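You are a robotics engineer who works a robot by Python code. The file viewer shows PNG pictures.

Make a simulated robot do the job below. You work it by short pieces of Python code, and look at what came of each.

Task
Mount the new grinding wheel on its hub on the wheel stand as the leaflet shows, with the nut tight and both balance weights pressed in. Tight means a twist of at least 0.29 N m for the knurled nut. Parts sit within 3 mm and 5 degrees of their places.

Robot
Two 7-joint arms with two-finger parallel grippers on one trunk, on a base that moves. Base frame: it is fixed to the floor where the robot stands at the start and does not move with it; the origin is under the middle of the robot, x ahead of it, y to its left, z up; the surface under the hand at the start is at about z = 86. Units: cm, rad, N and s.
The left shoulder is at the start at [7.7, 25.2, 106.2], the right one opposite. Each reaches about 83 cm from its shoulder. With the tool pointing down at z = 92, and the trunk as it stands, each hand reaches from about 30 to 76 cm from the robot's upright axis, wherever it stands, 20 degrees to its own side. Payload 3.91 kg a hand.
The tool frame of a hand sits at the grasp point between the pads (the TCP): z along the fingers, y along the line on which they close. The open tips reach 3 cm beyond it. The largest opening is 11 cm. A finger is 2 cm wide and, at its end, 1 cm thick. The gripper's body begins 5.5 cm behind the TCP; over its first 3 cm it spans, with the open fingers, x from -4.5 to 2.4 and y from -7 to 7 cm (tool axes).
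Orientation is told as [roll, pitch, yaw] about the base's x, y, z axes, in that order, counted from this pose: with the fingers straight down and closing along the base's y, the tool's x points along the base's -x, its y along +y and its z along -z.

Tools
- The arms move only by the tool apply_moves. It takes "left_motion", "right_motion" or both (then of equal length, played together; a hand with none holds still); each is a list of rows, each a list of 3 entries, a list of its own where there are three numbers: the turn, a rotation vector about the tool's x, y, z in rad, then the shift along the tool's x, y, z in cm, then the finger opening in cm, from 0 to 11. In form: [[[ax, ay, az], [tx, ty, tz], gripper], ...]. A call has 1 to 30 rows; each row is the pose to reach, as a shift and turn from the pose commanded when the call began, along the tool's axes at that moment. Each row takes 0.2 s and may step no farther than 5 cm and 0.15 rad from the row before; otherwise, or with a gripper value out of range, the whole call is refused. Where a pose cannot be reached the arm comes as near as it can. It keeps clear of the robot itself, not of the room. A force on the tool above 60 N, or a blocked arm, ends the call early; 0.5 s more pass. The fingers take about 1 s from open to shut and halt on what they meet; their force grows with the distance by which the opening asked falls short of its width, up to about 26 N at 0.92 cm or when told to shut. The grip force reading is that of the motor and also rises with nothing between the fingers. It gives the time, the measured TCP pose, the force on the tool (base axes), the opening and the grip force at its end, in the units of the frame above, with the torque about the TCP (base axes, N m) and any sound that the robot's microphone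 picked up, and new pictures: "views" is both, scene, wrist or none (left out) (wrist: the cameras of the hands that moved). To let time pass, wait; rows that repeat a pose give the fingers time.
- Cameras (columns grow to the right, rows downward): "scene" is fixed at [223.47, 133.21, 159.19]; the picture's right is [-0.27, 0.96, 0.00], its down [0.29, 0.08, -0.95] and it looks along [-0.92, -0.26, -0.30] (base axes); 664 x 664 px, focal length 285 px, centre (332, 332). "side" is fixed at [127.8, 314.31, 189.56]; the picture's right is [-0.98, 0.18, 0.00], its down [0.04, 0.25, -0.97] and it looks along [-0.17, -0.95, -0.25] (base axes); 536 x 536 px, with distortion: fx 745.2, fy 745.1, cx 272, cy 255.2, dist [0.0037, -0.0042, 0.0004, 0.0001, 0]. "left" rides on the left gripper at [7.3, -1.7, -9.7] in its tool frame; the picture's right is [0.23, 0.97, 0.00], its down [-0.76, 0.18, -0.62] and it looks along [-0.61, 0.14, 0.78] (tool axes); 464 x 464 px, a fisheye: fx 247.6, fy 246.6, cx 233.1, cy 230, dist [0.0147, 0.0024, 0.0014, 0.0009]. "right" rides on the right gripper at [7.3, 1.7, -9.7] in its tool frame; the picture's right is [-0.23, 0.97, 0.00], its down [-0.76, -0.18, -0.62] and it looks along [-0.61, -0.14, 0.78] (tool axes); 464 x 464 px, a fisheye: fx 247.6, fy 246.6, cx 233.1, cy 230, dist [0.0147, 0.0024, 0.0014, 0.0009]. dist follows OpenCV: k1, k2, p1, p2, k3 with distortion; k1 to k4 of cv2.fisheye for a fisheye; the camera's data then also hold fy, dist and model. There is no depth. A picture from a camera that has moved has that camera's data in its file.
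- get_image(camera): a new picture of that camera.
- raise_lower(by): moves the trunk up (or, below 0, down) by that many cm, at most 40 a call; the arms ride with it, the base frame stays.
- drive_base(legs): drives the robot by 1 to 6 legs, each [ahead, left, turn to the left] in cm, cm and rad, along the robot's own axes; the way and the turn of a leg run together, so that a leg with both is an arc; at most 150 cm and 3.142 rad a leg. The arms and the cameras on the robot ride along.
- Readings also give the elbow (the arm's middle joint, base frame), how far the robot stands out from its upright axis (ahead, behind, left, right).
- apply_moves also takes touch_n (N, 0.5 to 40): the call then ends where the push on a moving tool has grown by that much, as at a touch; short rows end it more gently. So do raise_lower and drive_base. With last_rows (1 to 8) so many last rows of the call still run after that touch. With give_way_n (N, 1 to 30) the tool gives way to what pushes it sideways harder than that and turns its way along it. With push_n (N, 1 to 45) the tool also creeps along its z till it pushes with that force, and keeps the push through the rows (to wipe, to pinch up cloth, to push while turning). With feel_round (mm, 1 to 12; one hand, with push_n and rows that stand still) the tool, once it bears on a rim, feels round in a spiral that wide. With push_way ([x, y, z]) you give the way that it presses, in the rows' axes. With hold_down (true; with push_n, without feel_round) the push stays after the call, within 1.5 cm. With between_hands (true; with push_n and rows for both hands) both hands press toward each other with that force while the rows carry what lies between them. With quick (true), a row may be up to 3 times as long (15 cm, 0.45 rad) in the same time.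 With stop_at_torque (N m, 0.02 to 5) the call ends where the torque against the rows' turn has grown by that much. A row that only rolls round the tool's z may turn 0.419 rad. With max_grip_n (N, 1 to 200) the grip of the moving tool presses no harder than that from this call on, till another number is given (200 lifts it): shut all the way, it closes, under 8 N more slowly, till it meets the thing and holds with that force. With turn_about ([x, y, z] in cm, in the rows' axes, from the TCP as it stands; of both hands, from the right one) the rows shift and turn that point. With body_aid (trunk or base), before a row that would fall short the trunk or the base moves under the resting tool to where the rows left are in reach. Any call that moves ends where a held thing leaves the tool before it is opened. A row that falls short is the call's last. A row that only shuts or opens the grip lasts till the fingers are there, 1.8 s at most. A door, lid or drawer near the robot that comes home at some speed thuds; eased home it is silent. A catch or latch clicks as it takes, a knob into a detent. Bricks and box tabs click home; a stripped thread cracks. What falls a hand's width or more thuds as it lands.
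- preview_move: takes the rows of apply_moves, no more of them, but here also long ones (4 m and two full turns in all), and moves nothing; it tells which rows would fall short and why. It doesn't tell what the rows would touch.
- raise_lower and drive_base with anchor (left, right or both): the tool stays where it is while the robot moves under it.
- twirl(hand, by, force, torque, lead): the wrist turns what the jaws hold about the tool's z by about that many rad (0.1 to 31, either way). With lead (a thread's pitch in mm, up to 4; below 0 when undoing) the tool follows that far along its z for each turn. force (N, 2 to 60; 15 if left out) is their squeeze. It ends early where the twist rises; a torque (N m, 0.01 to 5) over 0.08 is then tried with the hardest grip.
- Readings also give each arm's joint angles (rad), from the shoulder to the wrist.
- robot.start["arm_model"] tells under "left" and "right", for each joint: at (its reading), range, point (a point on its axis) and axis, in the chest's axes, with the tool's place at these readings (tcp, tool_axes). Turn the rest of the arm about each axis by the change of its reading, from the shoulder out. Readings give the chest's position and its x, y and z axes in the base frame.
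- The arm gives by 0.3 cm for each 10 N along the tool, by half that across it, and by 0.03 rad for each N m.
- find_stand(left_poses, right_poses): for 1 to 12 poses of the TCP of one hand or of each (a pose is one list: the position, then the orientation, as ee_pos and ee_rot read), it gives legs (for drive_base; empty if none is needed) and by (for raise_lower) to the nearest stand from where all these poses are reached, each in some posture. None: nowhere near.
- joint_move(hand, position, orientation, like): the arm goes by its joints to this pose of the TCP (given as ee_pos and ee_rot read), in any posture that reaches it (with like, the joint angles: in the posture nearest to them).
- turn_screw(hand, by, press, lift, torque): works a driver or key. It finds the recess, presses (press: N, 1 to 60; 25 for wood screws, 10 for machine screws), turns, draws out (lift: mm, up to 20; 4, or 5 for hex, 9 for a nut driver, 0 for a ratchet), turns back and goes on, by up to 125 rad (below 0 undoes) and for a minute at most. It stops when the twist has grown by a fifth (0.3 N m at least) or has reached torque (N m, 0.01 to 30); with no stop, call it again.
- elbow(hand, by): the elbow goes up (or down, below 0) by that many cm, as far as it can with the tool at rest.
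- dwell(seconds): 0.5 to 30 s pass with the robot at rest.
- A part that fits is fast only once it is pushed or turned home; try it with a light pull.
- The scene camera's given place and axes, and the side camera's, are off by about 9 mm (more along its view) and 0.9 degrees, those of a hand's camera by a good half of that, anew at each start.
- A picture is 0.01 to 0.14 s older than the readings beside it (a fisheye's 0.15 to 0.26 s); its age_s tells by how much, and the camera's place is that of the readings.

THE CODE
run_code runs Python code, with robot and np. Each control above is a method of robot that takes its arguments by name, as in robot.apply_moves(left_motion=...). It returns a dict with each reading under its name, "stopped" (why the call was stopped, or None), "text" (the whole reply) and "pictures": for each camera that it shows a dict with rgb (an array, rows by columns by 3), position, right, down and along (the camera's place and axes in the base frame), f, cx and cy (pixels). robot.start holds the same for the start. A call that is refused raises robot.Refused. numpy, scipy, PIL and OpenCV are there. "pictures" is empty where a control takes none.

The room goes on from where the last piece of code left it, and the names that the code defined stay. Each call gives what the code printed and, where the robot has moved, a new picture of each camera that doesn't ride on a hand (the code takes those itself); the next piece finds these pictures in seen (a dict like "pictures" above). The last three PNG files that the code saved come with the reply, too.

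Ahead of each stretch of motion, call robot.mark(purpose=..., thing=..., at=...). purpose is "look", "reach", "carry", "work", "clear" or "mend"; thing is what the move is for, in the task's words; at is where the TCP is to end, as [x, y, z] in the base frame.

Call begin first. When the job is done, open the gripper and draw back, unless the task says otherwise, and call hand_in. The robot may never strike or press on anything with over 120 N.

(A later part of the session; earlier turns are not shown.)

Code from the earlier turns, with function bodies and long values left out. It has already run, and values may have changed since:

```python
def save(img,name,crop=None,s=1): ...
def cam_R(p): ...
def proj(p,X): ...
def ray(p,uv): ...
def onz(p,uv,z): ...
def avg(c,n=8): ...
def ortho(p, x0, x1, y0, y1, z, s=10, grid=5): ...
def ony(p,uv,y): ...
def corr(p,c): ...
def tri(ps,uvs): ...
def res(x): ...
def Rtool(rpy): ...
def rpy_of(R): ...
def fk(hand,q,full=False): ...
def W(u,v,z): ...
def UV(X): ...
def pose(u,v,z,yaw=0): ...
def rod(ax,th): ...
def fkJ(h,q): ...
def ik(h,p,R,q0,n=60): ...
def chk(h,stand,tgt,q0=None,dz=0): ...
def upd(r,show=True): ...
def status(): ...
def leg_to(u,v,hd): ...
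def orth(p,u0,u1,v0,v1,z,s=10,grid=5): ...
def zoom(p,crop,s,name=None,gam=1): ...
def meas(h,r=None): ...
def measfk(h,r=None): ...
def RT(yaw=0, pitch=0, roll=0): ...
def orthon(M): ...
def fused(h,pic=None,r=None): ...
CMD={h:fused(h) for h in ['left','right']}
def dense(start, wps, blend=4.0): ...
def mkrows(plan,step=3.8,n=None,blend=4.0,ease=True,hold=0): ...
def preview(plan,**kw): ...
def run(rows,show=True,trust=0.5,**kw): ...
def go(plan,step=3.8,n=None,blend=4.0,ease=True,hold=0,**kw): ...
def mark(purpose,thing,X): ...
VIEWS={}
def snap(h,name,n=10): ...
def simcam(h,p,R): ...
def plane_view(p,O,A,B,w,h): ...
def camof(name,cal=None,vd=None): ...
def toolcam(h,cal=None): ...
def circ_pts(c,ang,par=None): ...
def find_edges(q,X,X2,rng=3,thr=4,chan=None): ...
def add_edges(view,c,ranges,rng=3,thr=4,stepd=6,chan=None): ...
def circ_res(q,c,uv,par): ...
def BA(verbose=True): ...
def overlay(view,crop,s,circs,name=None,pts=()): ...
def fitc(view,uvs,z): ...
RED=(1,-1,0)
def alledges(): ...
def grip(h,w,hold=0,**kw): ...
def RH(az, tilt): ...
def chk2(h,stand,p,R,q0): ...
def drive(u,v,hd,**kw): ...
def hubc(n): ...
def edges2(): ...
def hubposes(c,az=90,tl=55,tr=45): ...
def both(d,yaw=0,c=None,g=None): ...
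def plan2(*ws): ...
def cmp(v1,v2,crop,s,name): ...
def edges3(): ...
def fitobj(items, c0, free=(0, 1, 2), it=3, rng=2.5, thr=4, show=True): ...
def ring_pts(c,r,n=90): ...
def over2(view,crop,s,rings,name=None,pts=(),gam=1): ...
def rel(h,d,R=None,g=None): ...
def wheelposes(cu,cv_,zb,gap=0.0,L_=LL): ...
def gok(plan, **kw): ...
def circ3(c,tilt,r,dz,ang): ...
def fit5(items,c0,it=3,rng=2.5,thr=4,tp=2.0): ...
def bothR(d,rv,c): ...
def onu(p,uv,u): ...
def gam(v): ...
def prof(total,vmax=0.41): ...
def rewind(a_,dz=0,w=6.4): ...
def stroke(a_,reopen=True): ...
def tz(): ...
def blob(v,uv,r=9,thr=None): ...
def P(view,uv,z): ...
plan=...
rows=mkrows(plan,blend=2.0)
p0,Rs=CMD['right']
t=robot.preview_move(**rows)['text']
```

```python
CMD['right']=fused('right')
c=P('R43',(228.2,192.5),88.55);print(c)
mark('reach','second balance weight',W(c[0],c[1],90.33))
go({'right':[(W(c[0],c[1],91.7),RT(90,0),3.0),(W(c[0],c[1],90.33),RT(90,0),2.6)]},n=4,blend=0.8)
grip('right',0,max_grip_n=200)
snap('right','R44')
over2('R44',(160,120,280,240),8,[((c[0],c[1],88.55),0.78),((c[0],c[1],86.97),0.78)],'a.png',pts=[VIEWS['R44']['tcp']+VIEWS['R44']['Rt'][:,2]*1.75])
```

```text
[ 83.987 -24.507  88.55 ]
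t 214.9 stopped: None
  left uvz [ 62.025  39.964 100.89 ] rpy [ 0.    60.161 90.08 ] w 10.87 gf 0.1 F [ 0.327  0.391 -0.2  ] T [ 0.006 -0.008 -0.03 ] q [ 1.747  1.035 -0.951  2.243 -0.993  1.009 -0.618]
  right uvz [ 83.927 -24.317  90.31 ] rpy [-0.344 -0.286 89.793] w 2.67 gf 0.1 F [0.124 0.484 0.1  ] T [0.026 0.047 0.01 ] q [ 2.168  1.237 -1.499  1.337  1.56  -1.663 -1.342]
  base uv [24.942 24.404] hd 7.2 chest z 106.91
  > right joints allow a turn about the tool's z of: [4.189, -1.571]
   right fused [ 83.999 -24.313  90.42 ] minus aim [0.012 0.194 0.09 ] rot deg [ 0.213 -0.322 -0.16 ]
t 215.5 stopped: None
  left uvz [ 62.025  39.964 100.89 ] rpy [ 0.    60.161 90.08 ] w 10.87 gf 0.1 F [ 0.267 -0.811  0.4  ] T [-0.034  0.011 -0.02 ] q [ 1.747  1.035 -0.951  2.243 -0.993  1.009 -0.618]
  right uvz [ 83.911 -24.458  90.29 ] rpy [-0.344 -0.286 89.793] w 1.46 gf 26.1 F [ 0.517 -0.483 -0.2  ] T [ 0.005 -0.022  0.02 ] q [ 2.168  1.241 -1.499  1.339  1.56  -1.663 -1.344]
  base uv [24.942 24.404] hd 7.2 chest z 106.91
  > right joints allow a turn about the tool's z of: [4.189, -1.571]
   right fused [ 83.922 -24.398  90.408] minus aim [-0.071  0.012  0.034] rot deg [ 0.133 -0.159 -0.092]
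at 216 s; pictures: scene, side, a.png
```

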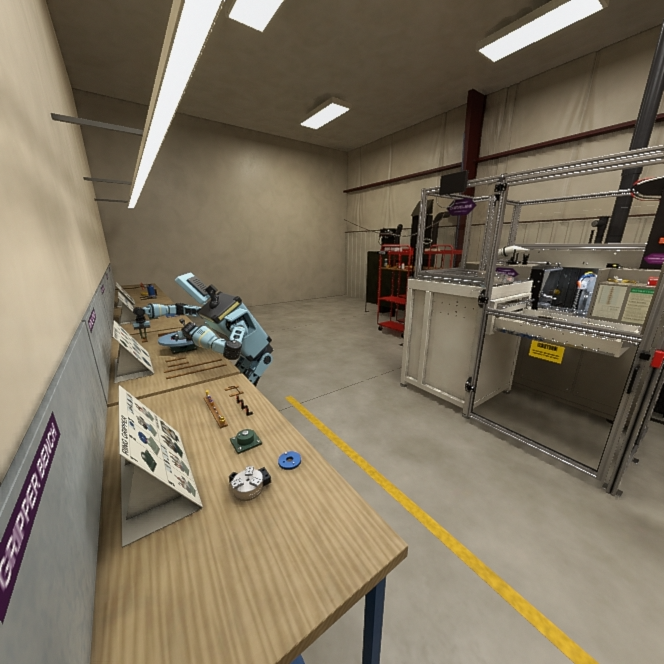

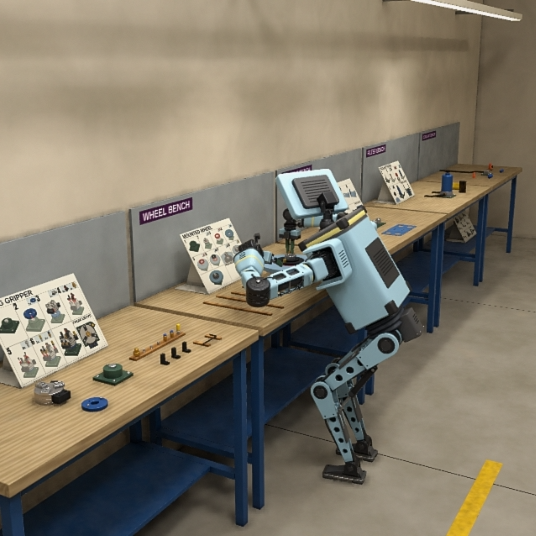

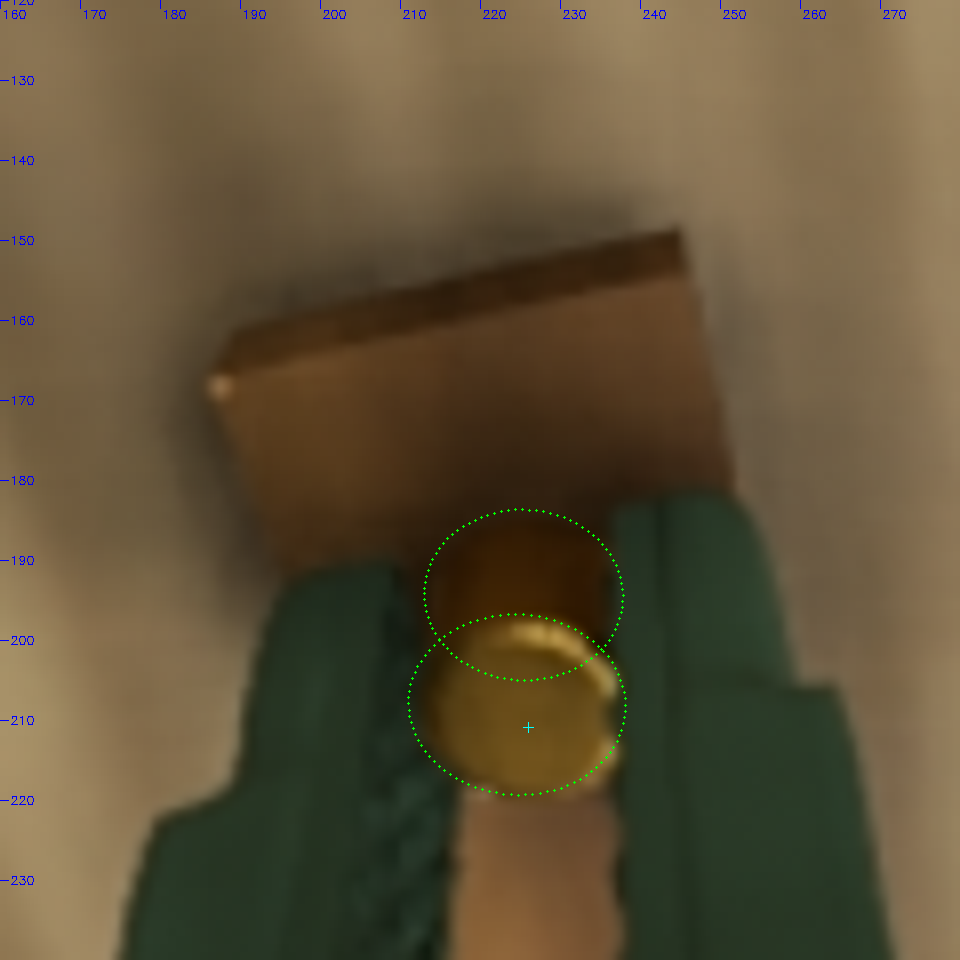

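```python
q=camof('R44');v=VIEWS['R44']
def intool(uv,axis,val,q=q,v=v):
    d=v['Rt'].T@ray(q,np.array([uv])-0.5)[0];o=v['Rt'].T@(q['position']-v['tcp'])
    return o+d*(val-o[axis])/d[axis]
for uv in [(209,189.7),(236.5,183.7),(242.5,182.3)]:
    print(uv,[intool(uv,2,z).round(2) for z in (2.9,3.0,3.1)])
print('top',intool((225.5,208.9),2,1.8), 'first',intool((225.5,209.5),2,1.78))
zoom(VIEWS['R43'],(160,165,290,290),8,'a.png',gam=0.55)
# boss radius from R38/R41
print([k for k in VIEWS if k.startswith('L')][-8:])
zoom(VIEWS['L41'],(205,40,275,110),13,'b.png',gam=0.5)
```

```text
(209, 189.7) [array([ 1.03, -0.84,  2.9 ]), array([ 0.98, -0.87,  3.  ]), array([ 0.93, -0.89,  3.1 ])]
(236.5, 183.7) [array([1.03, 0.84, 2.9 ]), array([0.98, 0.83, 3.  ]), array([0.93, 0.82, 3.1 ])]
(242.5, 182.3) [array([1.04, 1.2 , 2.9 ]), array([0.99, 1.19, 3.  ]), array([0.94, 1.18, 3.1 ])]
top [ 0.15  -0.023  1.8  ] first [ 0.123 -0.03   1.78 ]
['L38', 'L39', 'L40', 'L41', 'L42', 'L43', 'L44', 'L45']
at 216 s; pictures: a.png, b.png
```

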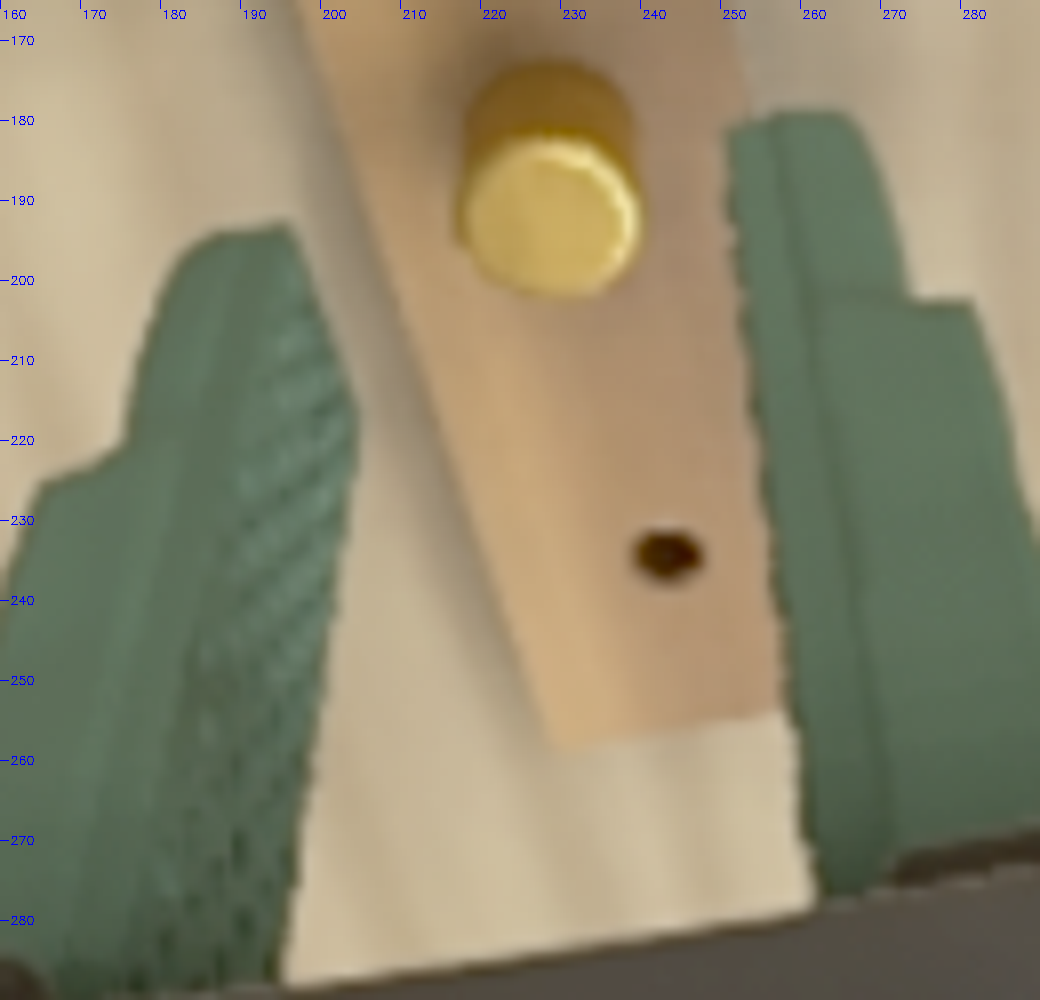

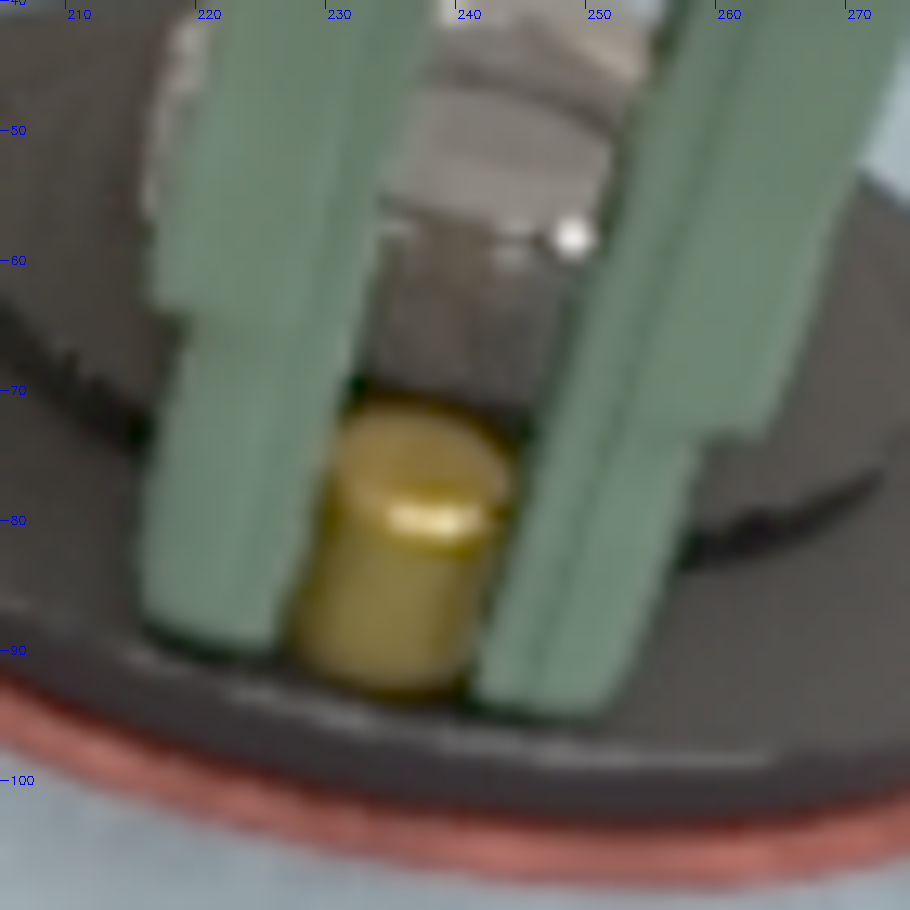

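```python
for nm,dz in (('R38',-0.27),('R41',0)):
    im=over2(nm,(90,0,320,200),4.5,[((62.15,17.14,96.8+dz),4.38),((62.15,17.14,96.27+dz),7.0),((62.13,11.64,96.27+dz),0.38)],gam=0.5)
    save(im,'a.png' if nm=='R38' else 'b.png')
print(blob('R41',(177,14),r=10))
```

```text
[173.111  10.674]
at 216 s; pictures: a.png, b.png
```

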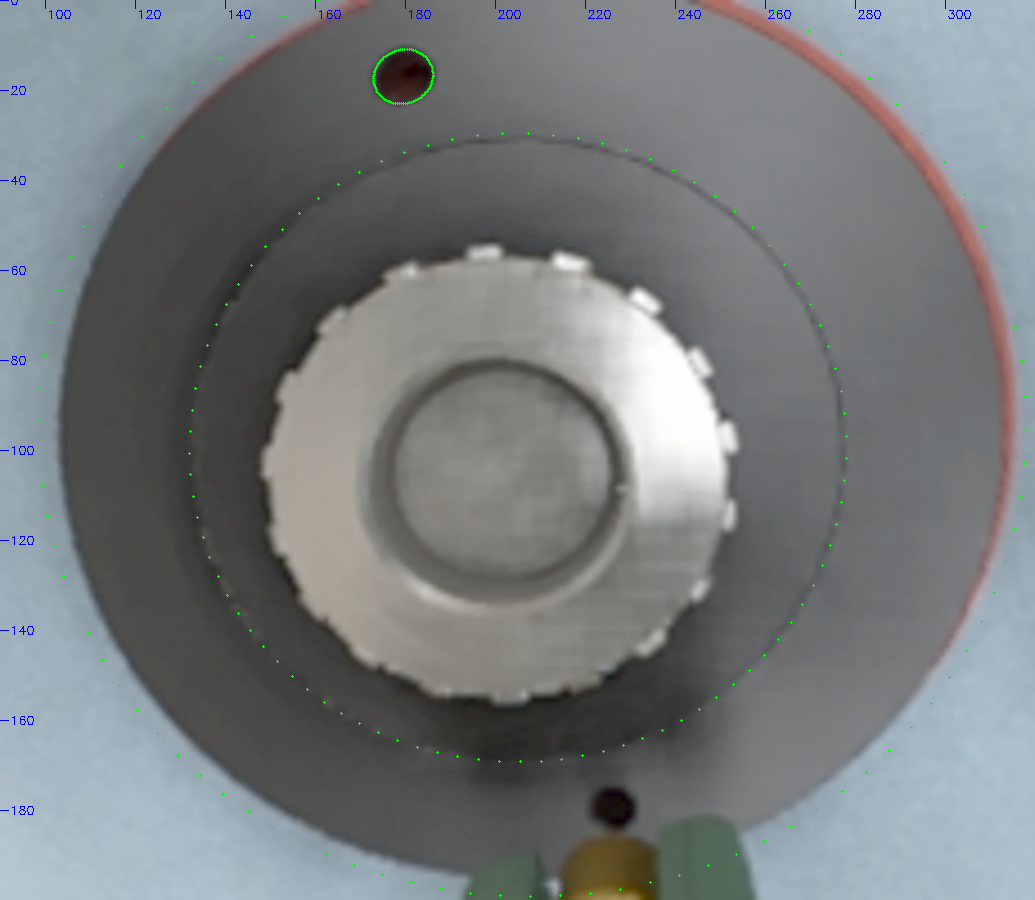

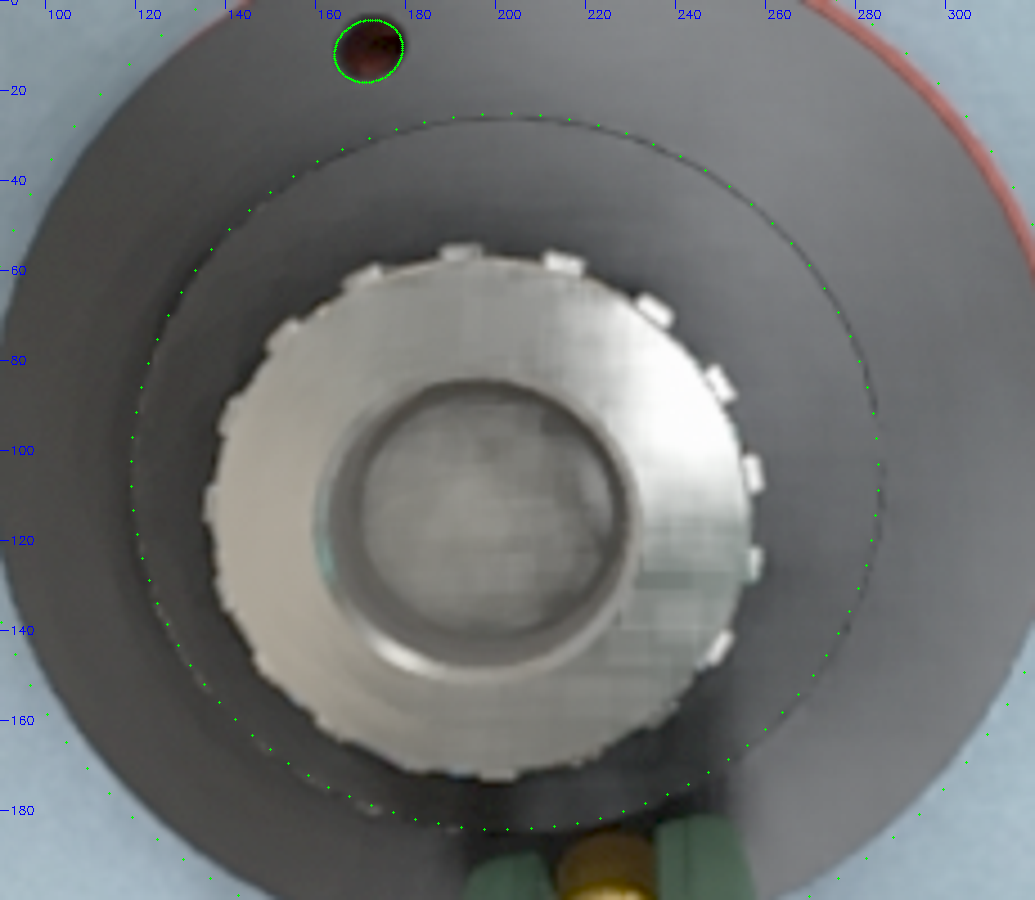

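```python
CMD['right']=fused('right')
mark('carry','second balance weight',W(62.13,11.8,101.3))
plan={'right':[rel('right',(0,0,3.2)),(W(80,-18,99.5),RT(90,0),0),(W(70,-1,102.8),RT(90,0),0),(W(62.13,11.75,102.8),RT(90,0),0),(W(62.13,11.75,101.4),RT(90,0),0)]}
rows=mkrows(plan,blend=1.2)
p0,Rs=CMD['right']
first=[[[0,0,0],[float(x) for x in Rs.T@W(0,0,0.6)],0.0]]
rows['right_motion']=first+rows['right_motion']
print([tuple(float(x) for x in np.round(UV(p0+Rs@np.array(r_[1])),1)) for r_ in rows['right_motion']])
t=robot.preview_move(**rows)['text'];print(t)
assert 'every row' in t
run(rows)
upd(robot.dwell(seconds=0.5))
snap('right','R45'); snap('left','L46')
zoom(VIEWS['R45'],(160,120,280,240),8,'a.png',gam=0.6)
zoom(VIEWS['L46'],(190,0,300,100),9,'b.png',gam=0.6)
save(zoom(VIEWS['R45'],(0,0,464,464),2),'c.png')
```

```text
[(83.9, -24.4, 91.0), (83.9, -24.4, 92.1), (83.2, -23.2, 94.7), (81.7, -20.8, 96.9), (80.2, -18.3, 99.2), (78.4, -15.3, 100.0), (76.6, -12.1, 100.6), (74.7, -9.0, 101.2), (72.9, -5.9, 101.8), (71.1, -2.8, 102.5), (69.2, 0.3, 102.8), (67.3, 3.5, 102.8), (65.3, 6.6, 102.8), (63.4, 9.7, 102.8), (62.2, 11.6, 102.5), (62.1, 11.8, 101.4)]
every row is in reach
t 219.2 stopped: None
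  left uvz [ 62.016  39.943 100.9  ] rpy [ 0.    60.161 90.08 ] w 10.87 gf 0.1 F [ 0.61 -0.28 -0.5 ] T [ 0.003  0.028 -0.03 ] q [ 1.752  1.035 -0.949  2.243 -0.99   1.011 -0.614]
  right uvz [ 62.054  11.681 101.21 ] rpy [ 0.229 -0.057 90.252] w 1.46 gf 25.7 F [ 0.407 -0.186 -0.1  ] T [-0.022 -0.005 -0.02 ] q [ 2.471  0.808 -1.395  2.286  2.025 -1.723  0.086]
  base uv [24.942 24.404] hd 7.2 chest z 106.64
  > right joints allow a turn about the tool's z of: [2.967, -3.142]
   right fused [ 62.12   11.569 101.261] minus aim [-0.01  -0.181 -0.139] rot deg [0.042 0.246 0.27 ]
t 219.7 stopped: None
  left uvz [ 62.025  39.964 100.89 ] rpy [ 0.    60.161 90.08 ] w 10.87 gf 0.2 F [ 0.266 -0.171  0.4  ] T [-0.02   0.009  0.03 ] q [ 1.752  1.035 -0.949  2.243 -0.99   1.011 -0.614]
  right uvz [ 62.09   11.684 101.22 ] rpy [ 0.229 -0.057 90.252] w 1.46 gf 25.9 F [-0.905 -0.471 -0.9  ] T [-0.002 -0.014  0.01 ] q [ 2.471  0.808 -1.395  2.286  2.025 -1.723  0.086]
  base uv [24.942 24.404] hd 7.2 chest z 106.64
at 220 s; pictures: scene, side, a.png, b.png, c.png
```

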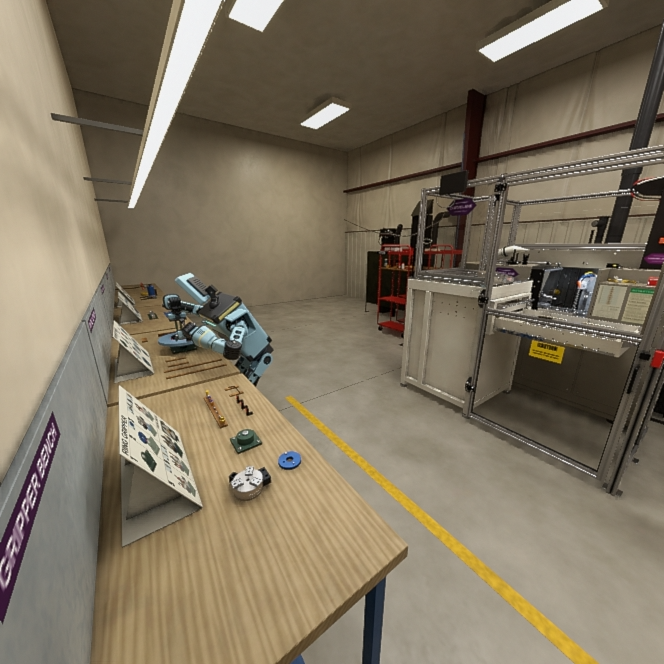

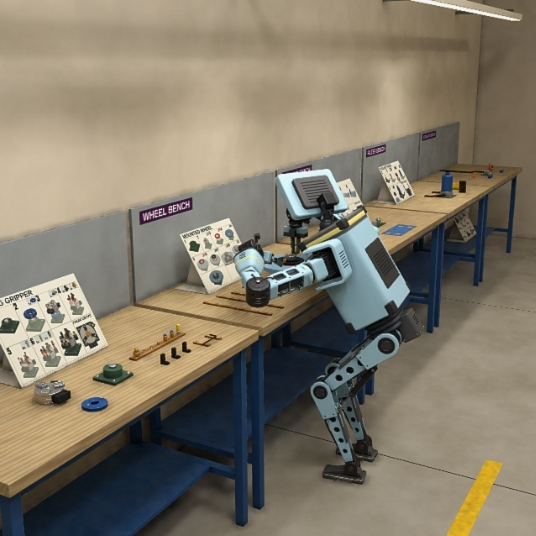

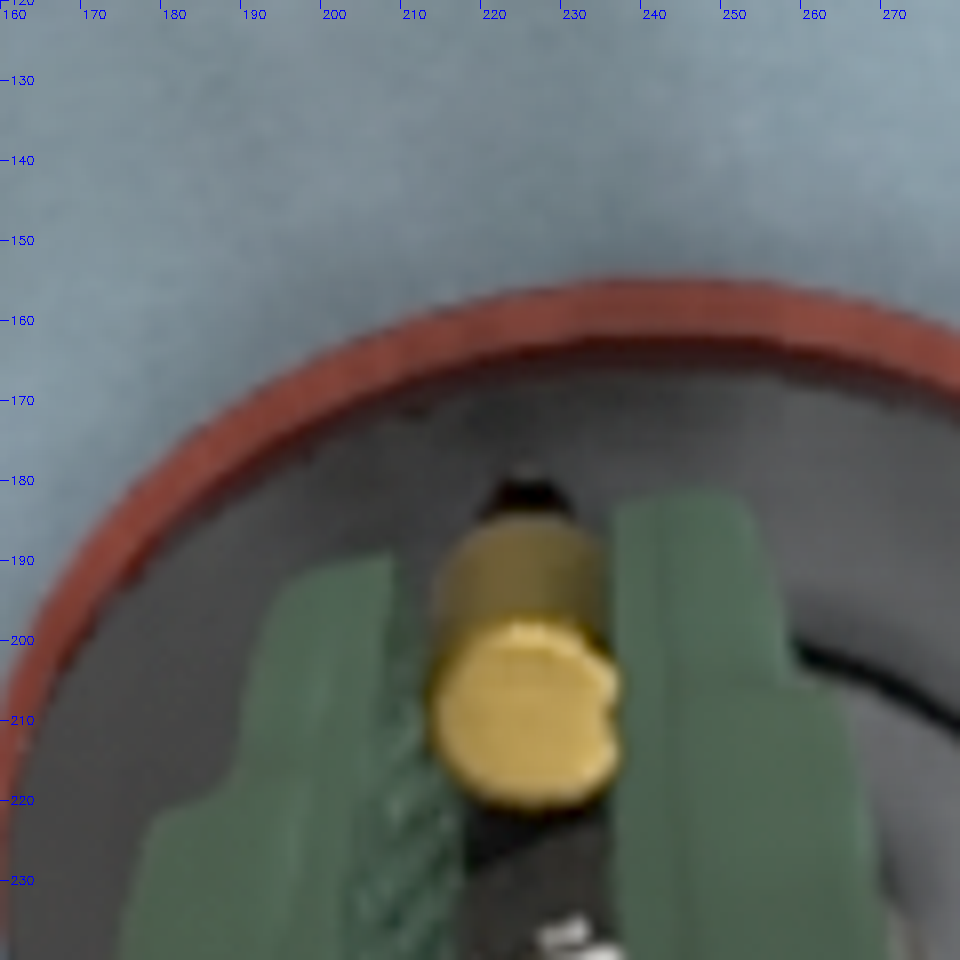

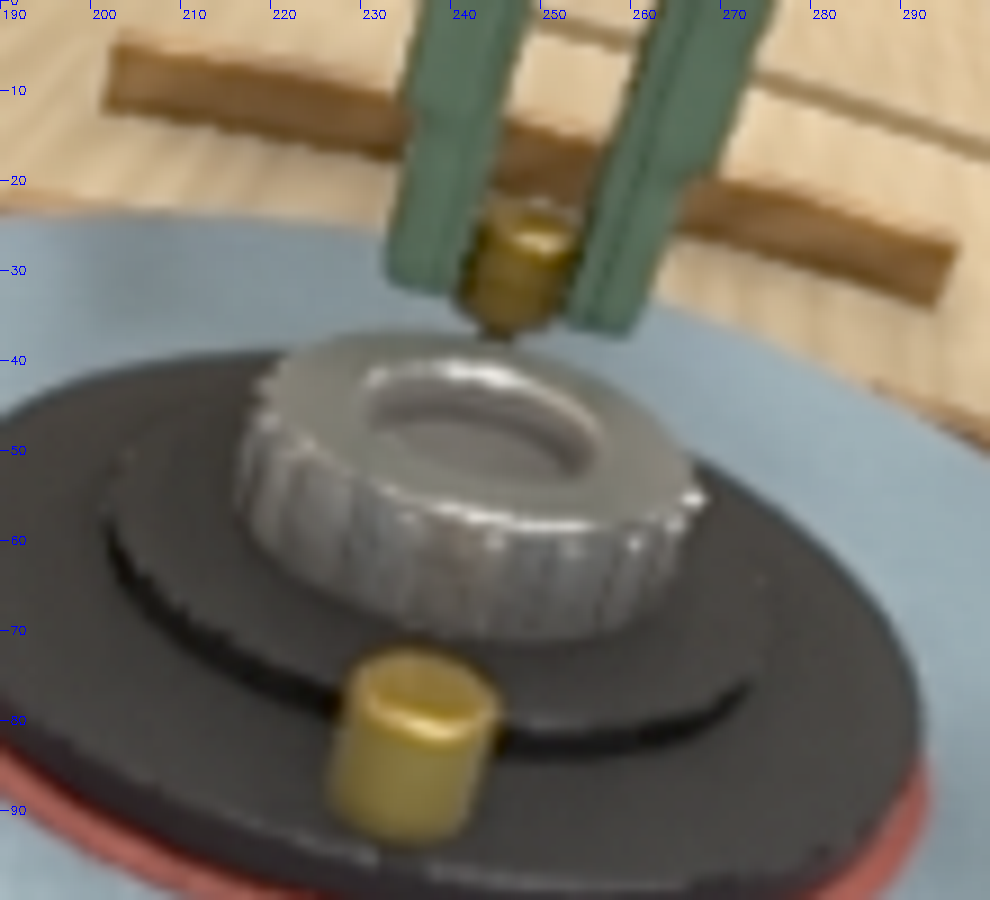

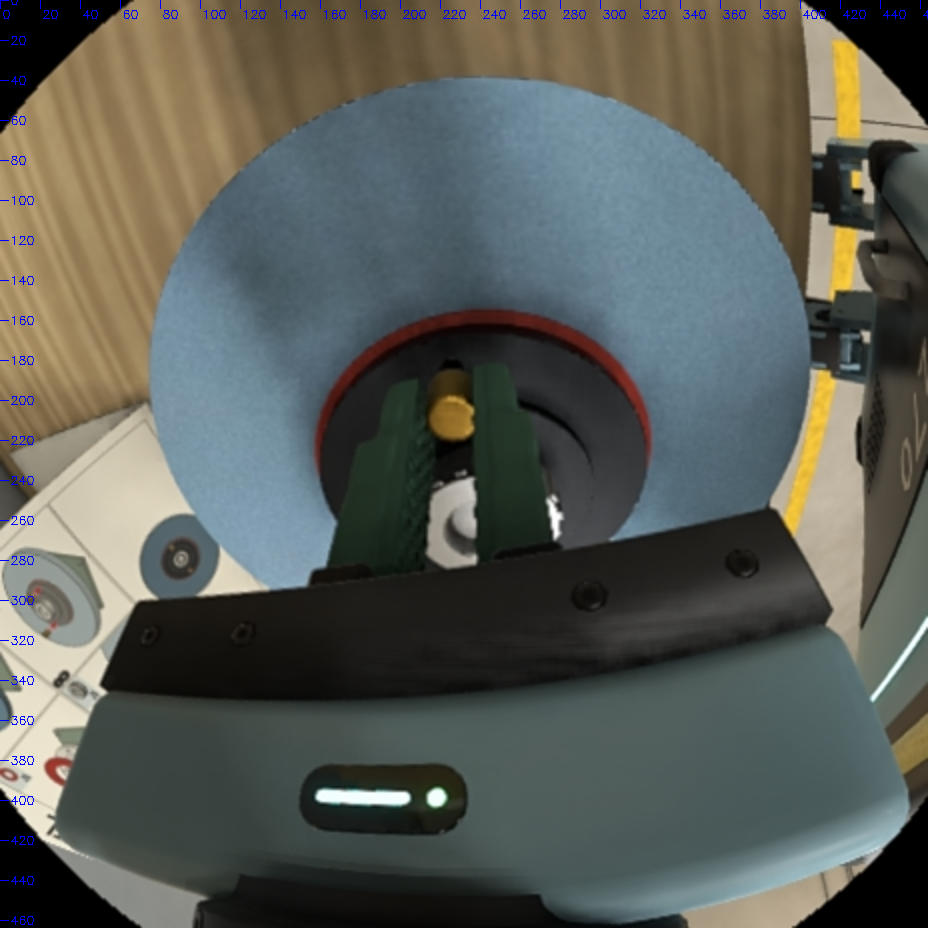

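```python
v=VIEWS['R45'];t=UV(v['tcp']);print(t)
top=P('R45',(225.7,209.3),t[2]-1.8);print('top',top)
h=P('R45',(225.7,184.3),96.27);print('hole',h, h-top)
# reference: first weight seated
t1=UV(VIEWS['R41']['tcp']);print('seated top',P('R41',(225.5,208.8),t1[2]-1.78),t1)
print('left cam',P('L46',(248.7,24.8),t[2]-1.8))
fitobj([('R45',7.18,-0.97,[(200,340)],RED)],(62.15,17.16,96.27),free=(0,1))
over2('R45',(190,160,260,230),13,[((top[0],top[1],t[2]-1.8),0.74),((top[0],top[1],t[2]-3.35),0.78),(tuple(h),0.38)],'a.png',gam=0.5)
```

```text
[ 62.145  11.575 101.271]
top [62.157 11.455 99.471]
hole [62.236 11.476 96.27 ] [ 0.078  0.022 -3.201]
seated top [62.176 22.692 97.818] [62.157 22.861 99.598]
left cam [62.233 11.482 99.471]
fit [62.19  17.067 96.27 ] n 35 med res 0.09
at 220 s; pictures: a.png
```

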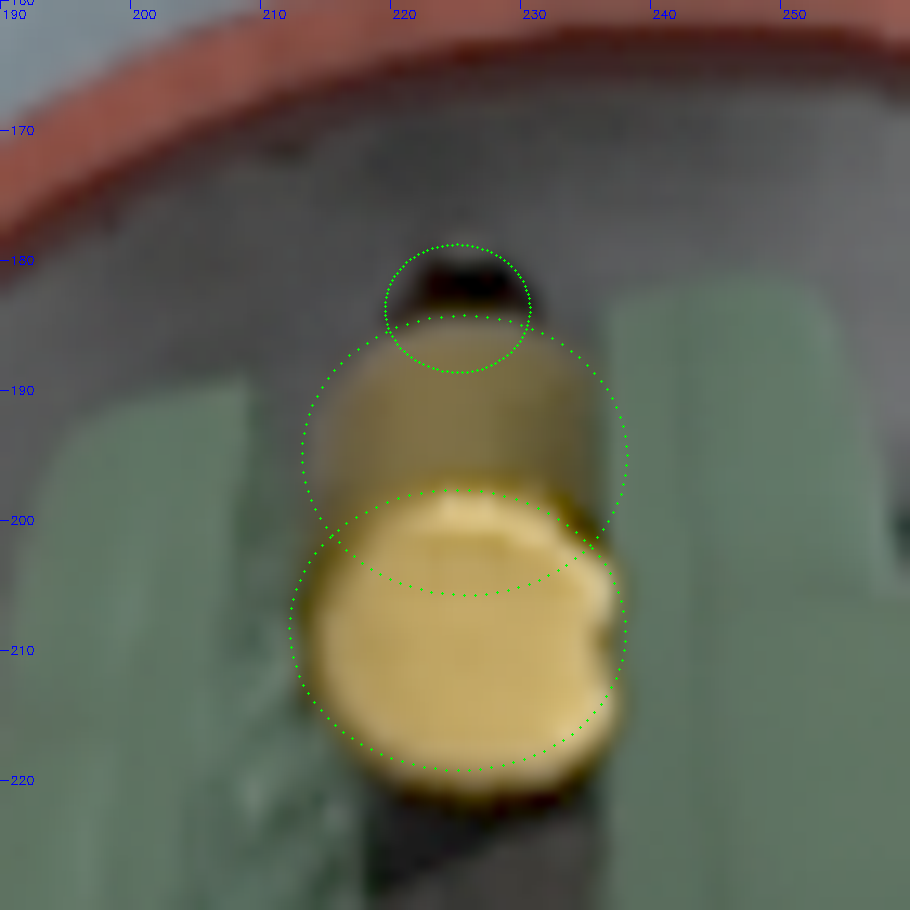

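```python
CMD['right']=fused('right')
mark('work','second balance weight',W(62.2,11.66,99.6))
go({'right':[rel('right',(0.06,0.08,-0.6)),rel('right',(0.06,0.08,-1.95))]},n=10,ease=False,blend=0.2,touch_n=8,hold=1)
snap('right','R46'); snap('left','L47')
zoom(VIEWS['R46'],(190,160,260,230),13,'a.png',gam=0.5)
zoom(VIEWS['L47'],(215,10,285,70),13,'b.png',gam=0.6)
```

```text
t 221.7 stopped: stopped in row 8 (right hand): the force on the tool changed by as much as was asked; the commanded pose now lies on the row's line, as far along as the tool got
  left uvz [ 62.017  39.957 100.89 ] rpy [ 0.    60.161 90.08 ] w 10.87 gf 0.0 F [-0.422  0.046  0.2  ] T [0.03  0.011 0.03 ] q [ 1.752  1.035 -0.949  2.243 -0.99   1.011 -0.614]
  right uvz [ 62.052  11.795 100.46 ] rpy [ 0.115 -0.057 90.252] w 1.46 gf 25.8 F [ 1.875 -0.417  0.2  ] T [0.023 0.019 0.01 ] q [ 2.454  0.803 -1.403  2.297  2.002 -1.71   0.094]
  base uv [24.942 24.404] hd 7.2 chest z 106.64
  > right joints allow a turn about the tool's z of: [2.967, -3.142]
  > stopped in row 8 (right hand): the force on the tool changed by as much as was asked; the commanded pose now lies on the row's line, as far along as the tool got
   right fused [ 62.135  11.784 100.438] minus aim [-0.07   0.129  1.117] rot deg [-0.027 -0.082  0.058]
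at 222 s; pictures: scene, side, a.png, b.png
```

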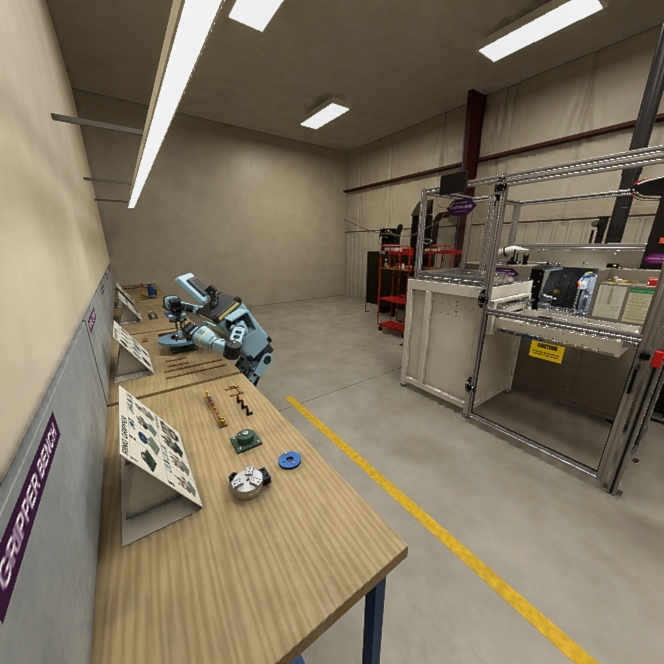

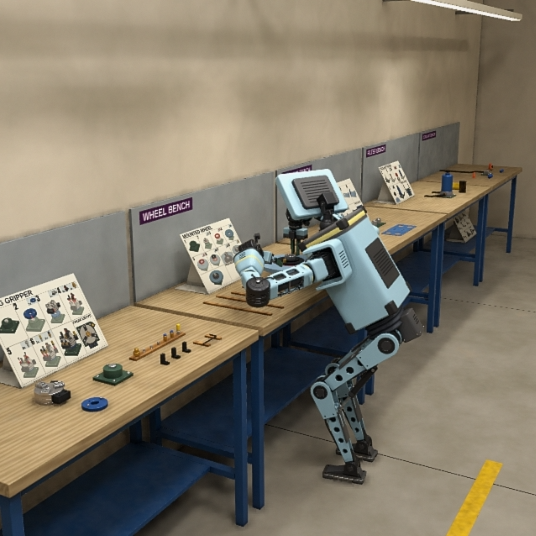

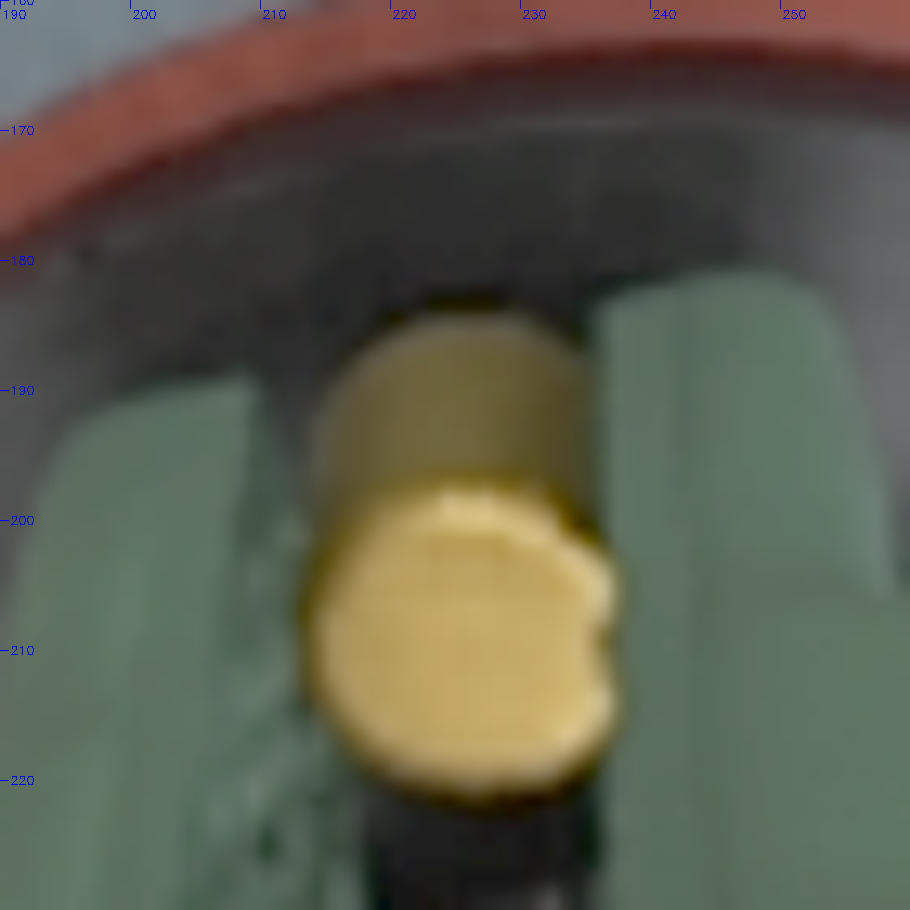

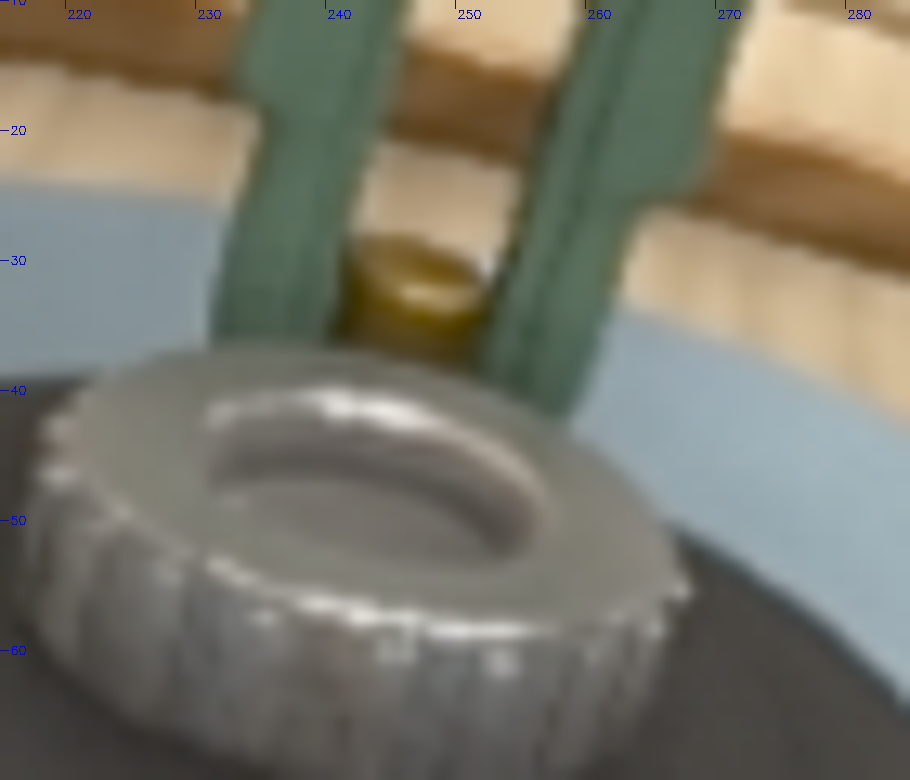

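```python
for nm in ('R45','R46'):
    t=UV(VIEWS[nm]['tcp'])
    c=fitobj([(nm,7.18,-0.97,[(160,380)],RED)],(62.15,17.16,96.27),free=(0,1))
    c3=fitobj([(nm,7.18,-0.97,[(160,380)],RED),(nm,15.0,-1.17,[(170,370)])],(62.15,17.16,96.27),free=(0,1,2))
    print(nm,t,'centre-tcp',c-t,c3-t)
zoom(VIEWS['R46'],(205,170,245,200),24,'a.png',gam=0.35)
```

```text
fit [62.191 17.067 96.27 ] n 52 med res 0.14
fit [62.175 17.096 96.242] n 101 med res 0.25
R45 [ 62.145  11.575 101.271] centre-tcp [ 0.046  5.493 -5.001] [ 0.029  5.521 -5.029]
fit [62.179 17.041 96.27 ] n 52 med res 0.15
fit [62.167 17.076 96.217] n 100 med res 0.27
R46 [ 62.135  11.784 100.438] centre-tcp [ 0.044  5.257 -4.168] [ 0.031  5.293 -4.221]
at 222 s; pictures: a.png
```

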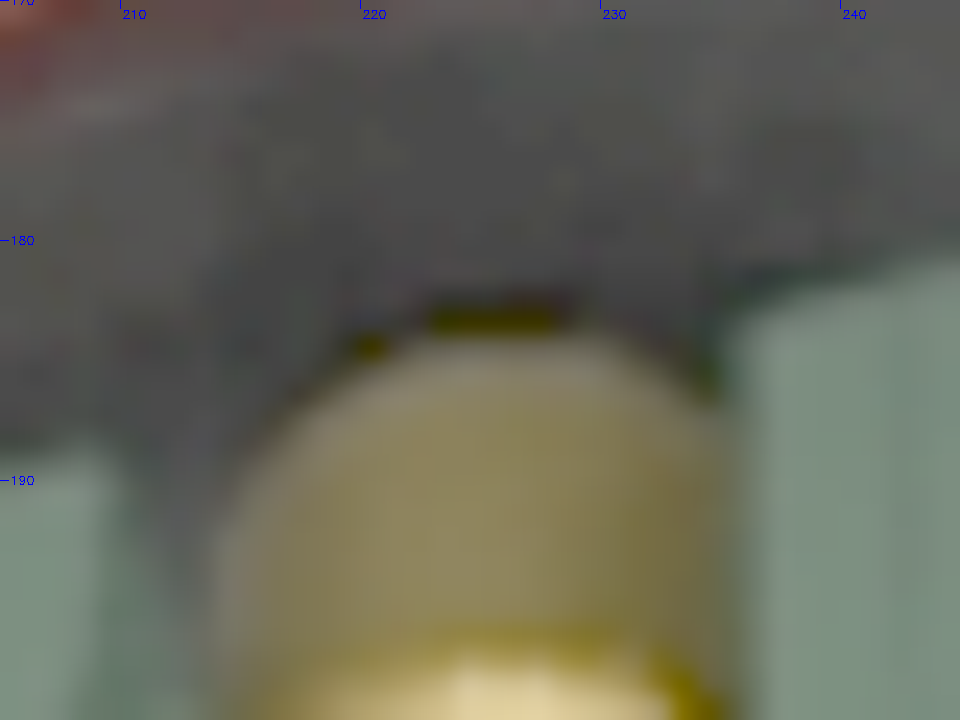

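```python
CMD['right']=fused('right')
mark('work','second balance weight',W(62.2,11.62,99.6))
p0,Rs=CMD['right']
def row(d,g=0.0): return [[0,0,0],[float(x) for x in Rs.T@W(*d)],g]
rr=[row((0.03,-0.1,0.05)),row((0.06,-0.18,0.03))]+[row((0.06,-0.18,-z)) for z in (0.12,0.27,0.42,0.57,0.72,0.87,1.0,1.1)]
run({'right_motion':rr},touch_n=8)
snap('right','R47'); snap('left','L48')
zoom(VIEWS['R47'],(190,160,260,230),13,'a.png',gam=0.5)
zoom(VIEWS['L48'],(215,10,285,70),13,'b.png',gam=0.6)
```

```text
t 223.8 stopped: None
  left uvz [ 62.01   39.951 100.9  ] rpy [ 0.    60.161 90.08 ] w 10.87 gf 0.1 F [ 0.705 -0.717 -0.5  ] T [0.003 0.028 0.02 ] q [ 1.752  1.035 -0.949  2.243 -0.99   1.011 -0.614]
  right uvz [62.105 11.696 99.62 ] rpy [ 0.     0.    90.309] w 1.46 gf 26.0 F [ 1.348 -1.996  5.9  ] T [ 0.03  -0.053  0.03 ] q [ 2.438  0.813 -1.41   2.311  1.977 -1.703  0.093]
  base uv [24.942 24.404] hd 7.2 chest z 106.64
  > right joints allow a turn about the tool's z of: [2.967, -3.142]
  > heard: snap
   right fused [62.188 11.597 99.646] minus aim [-0.007 -0.006  0.308] rot deg [-0.001 -0.258 -0.026]
at 224 s; pictures: scene, side, a.png, b.png
```

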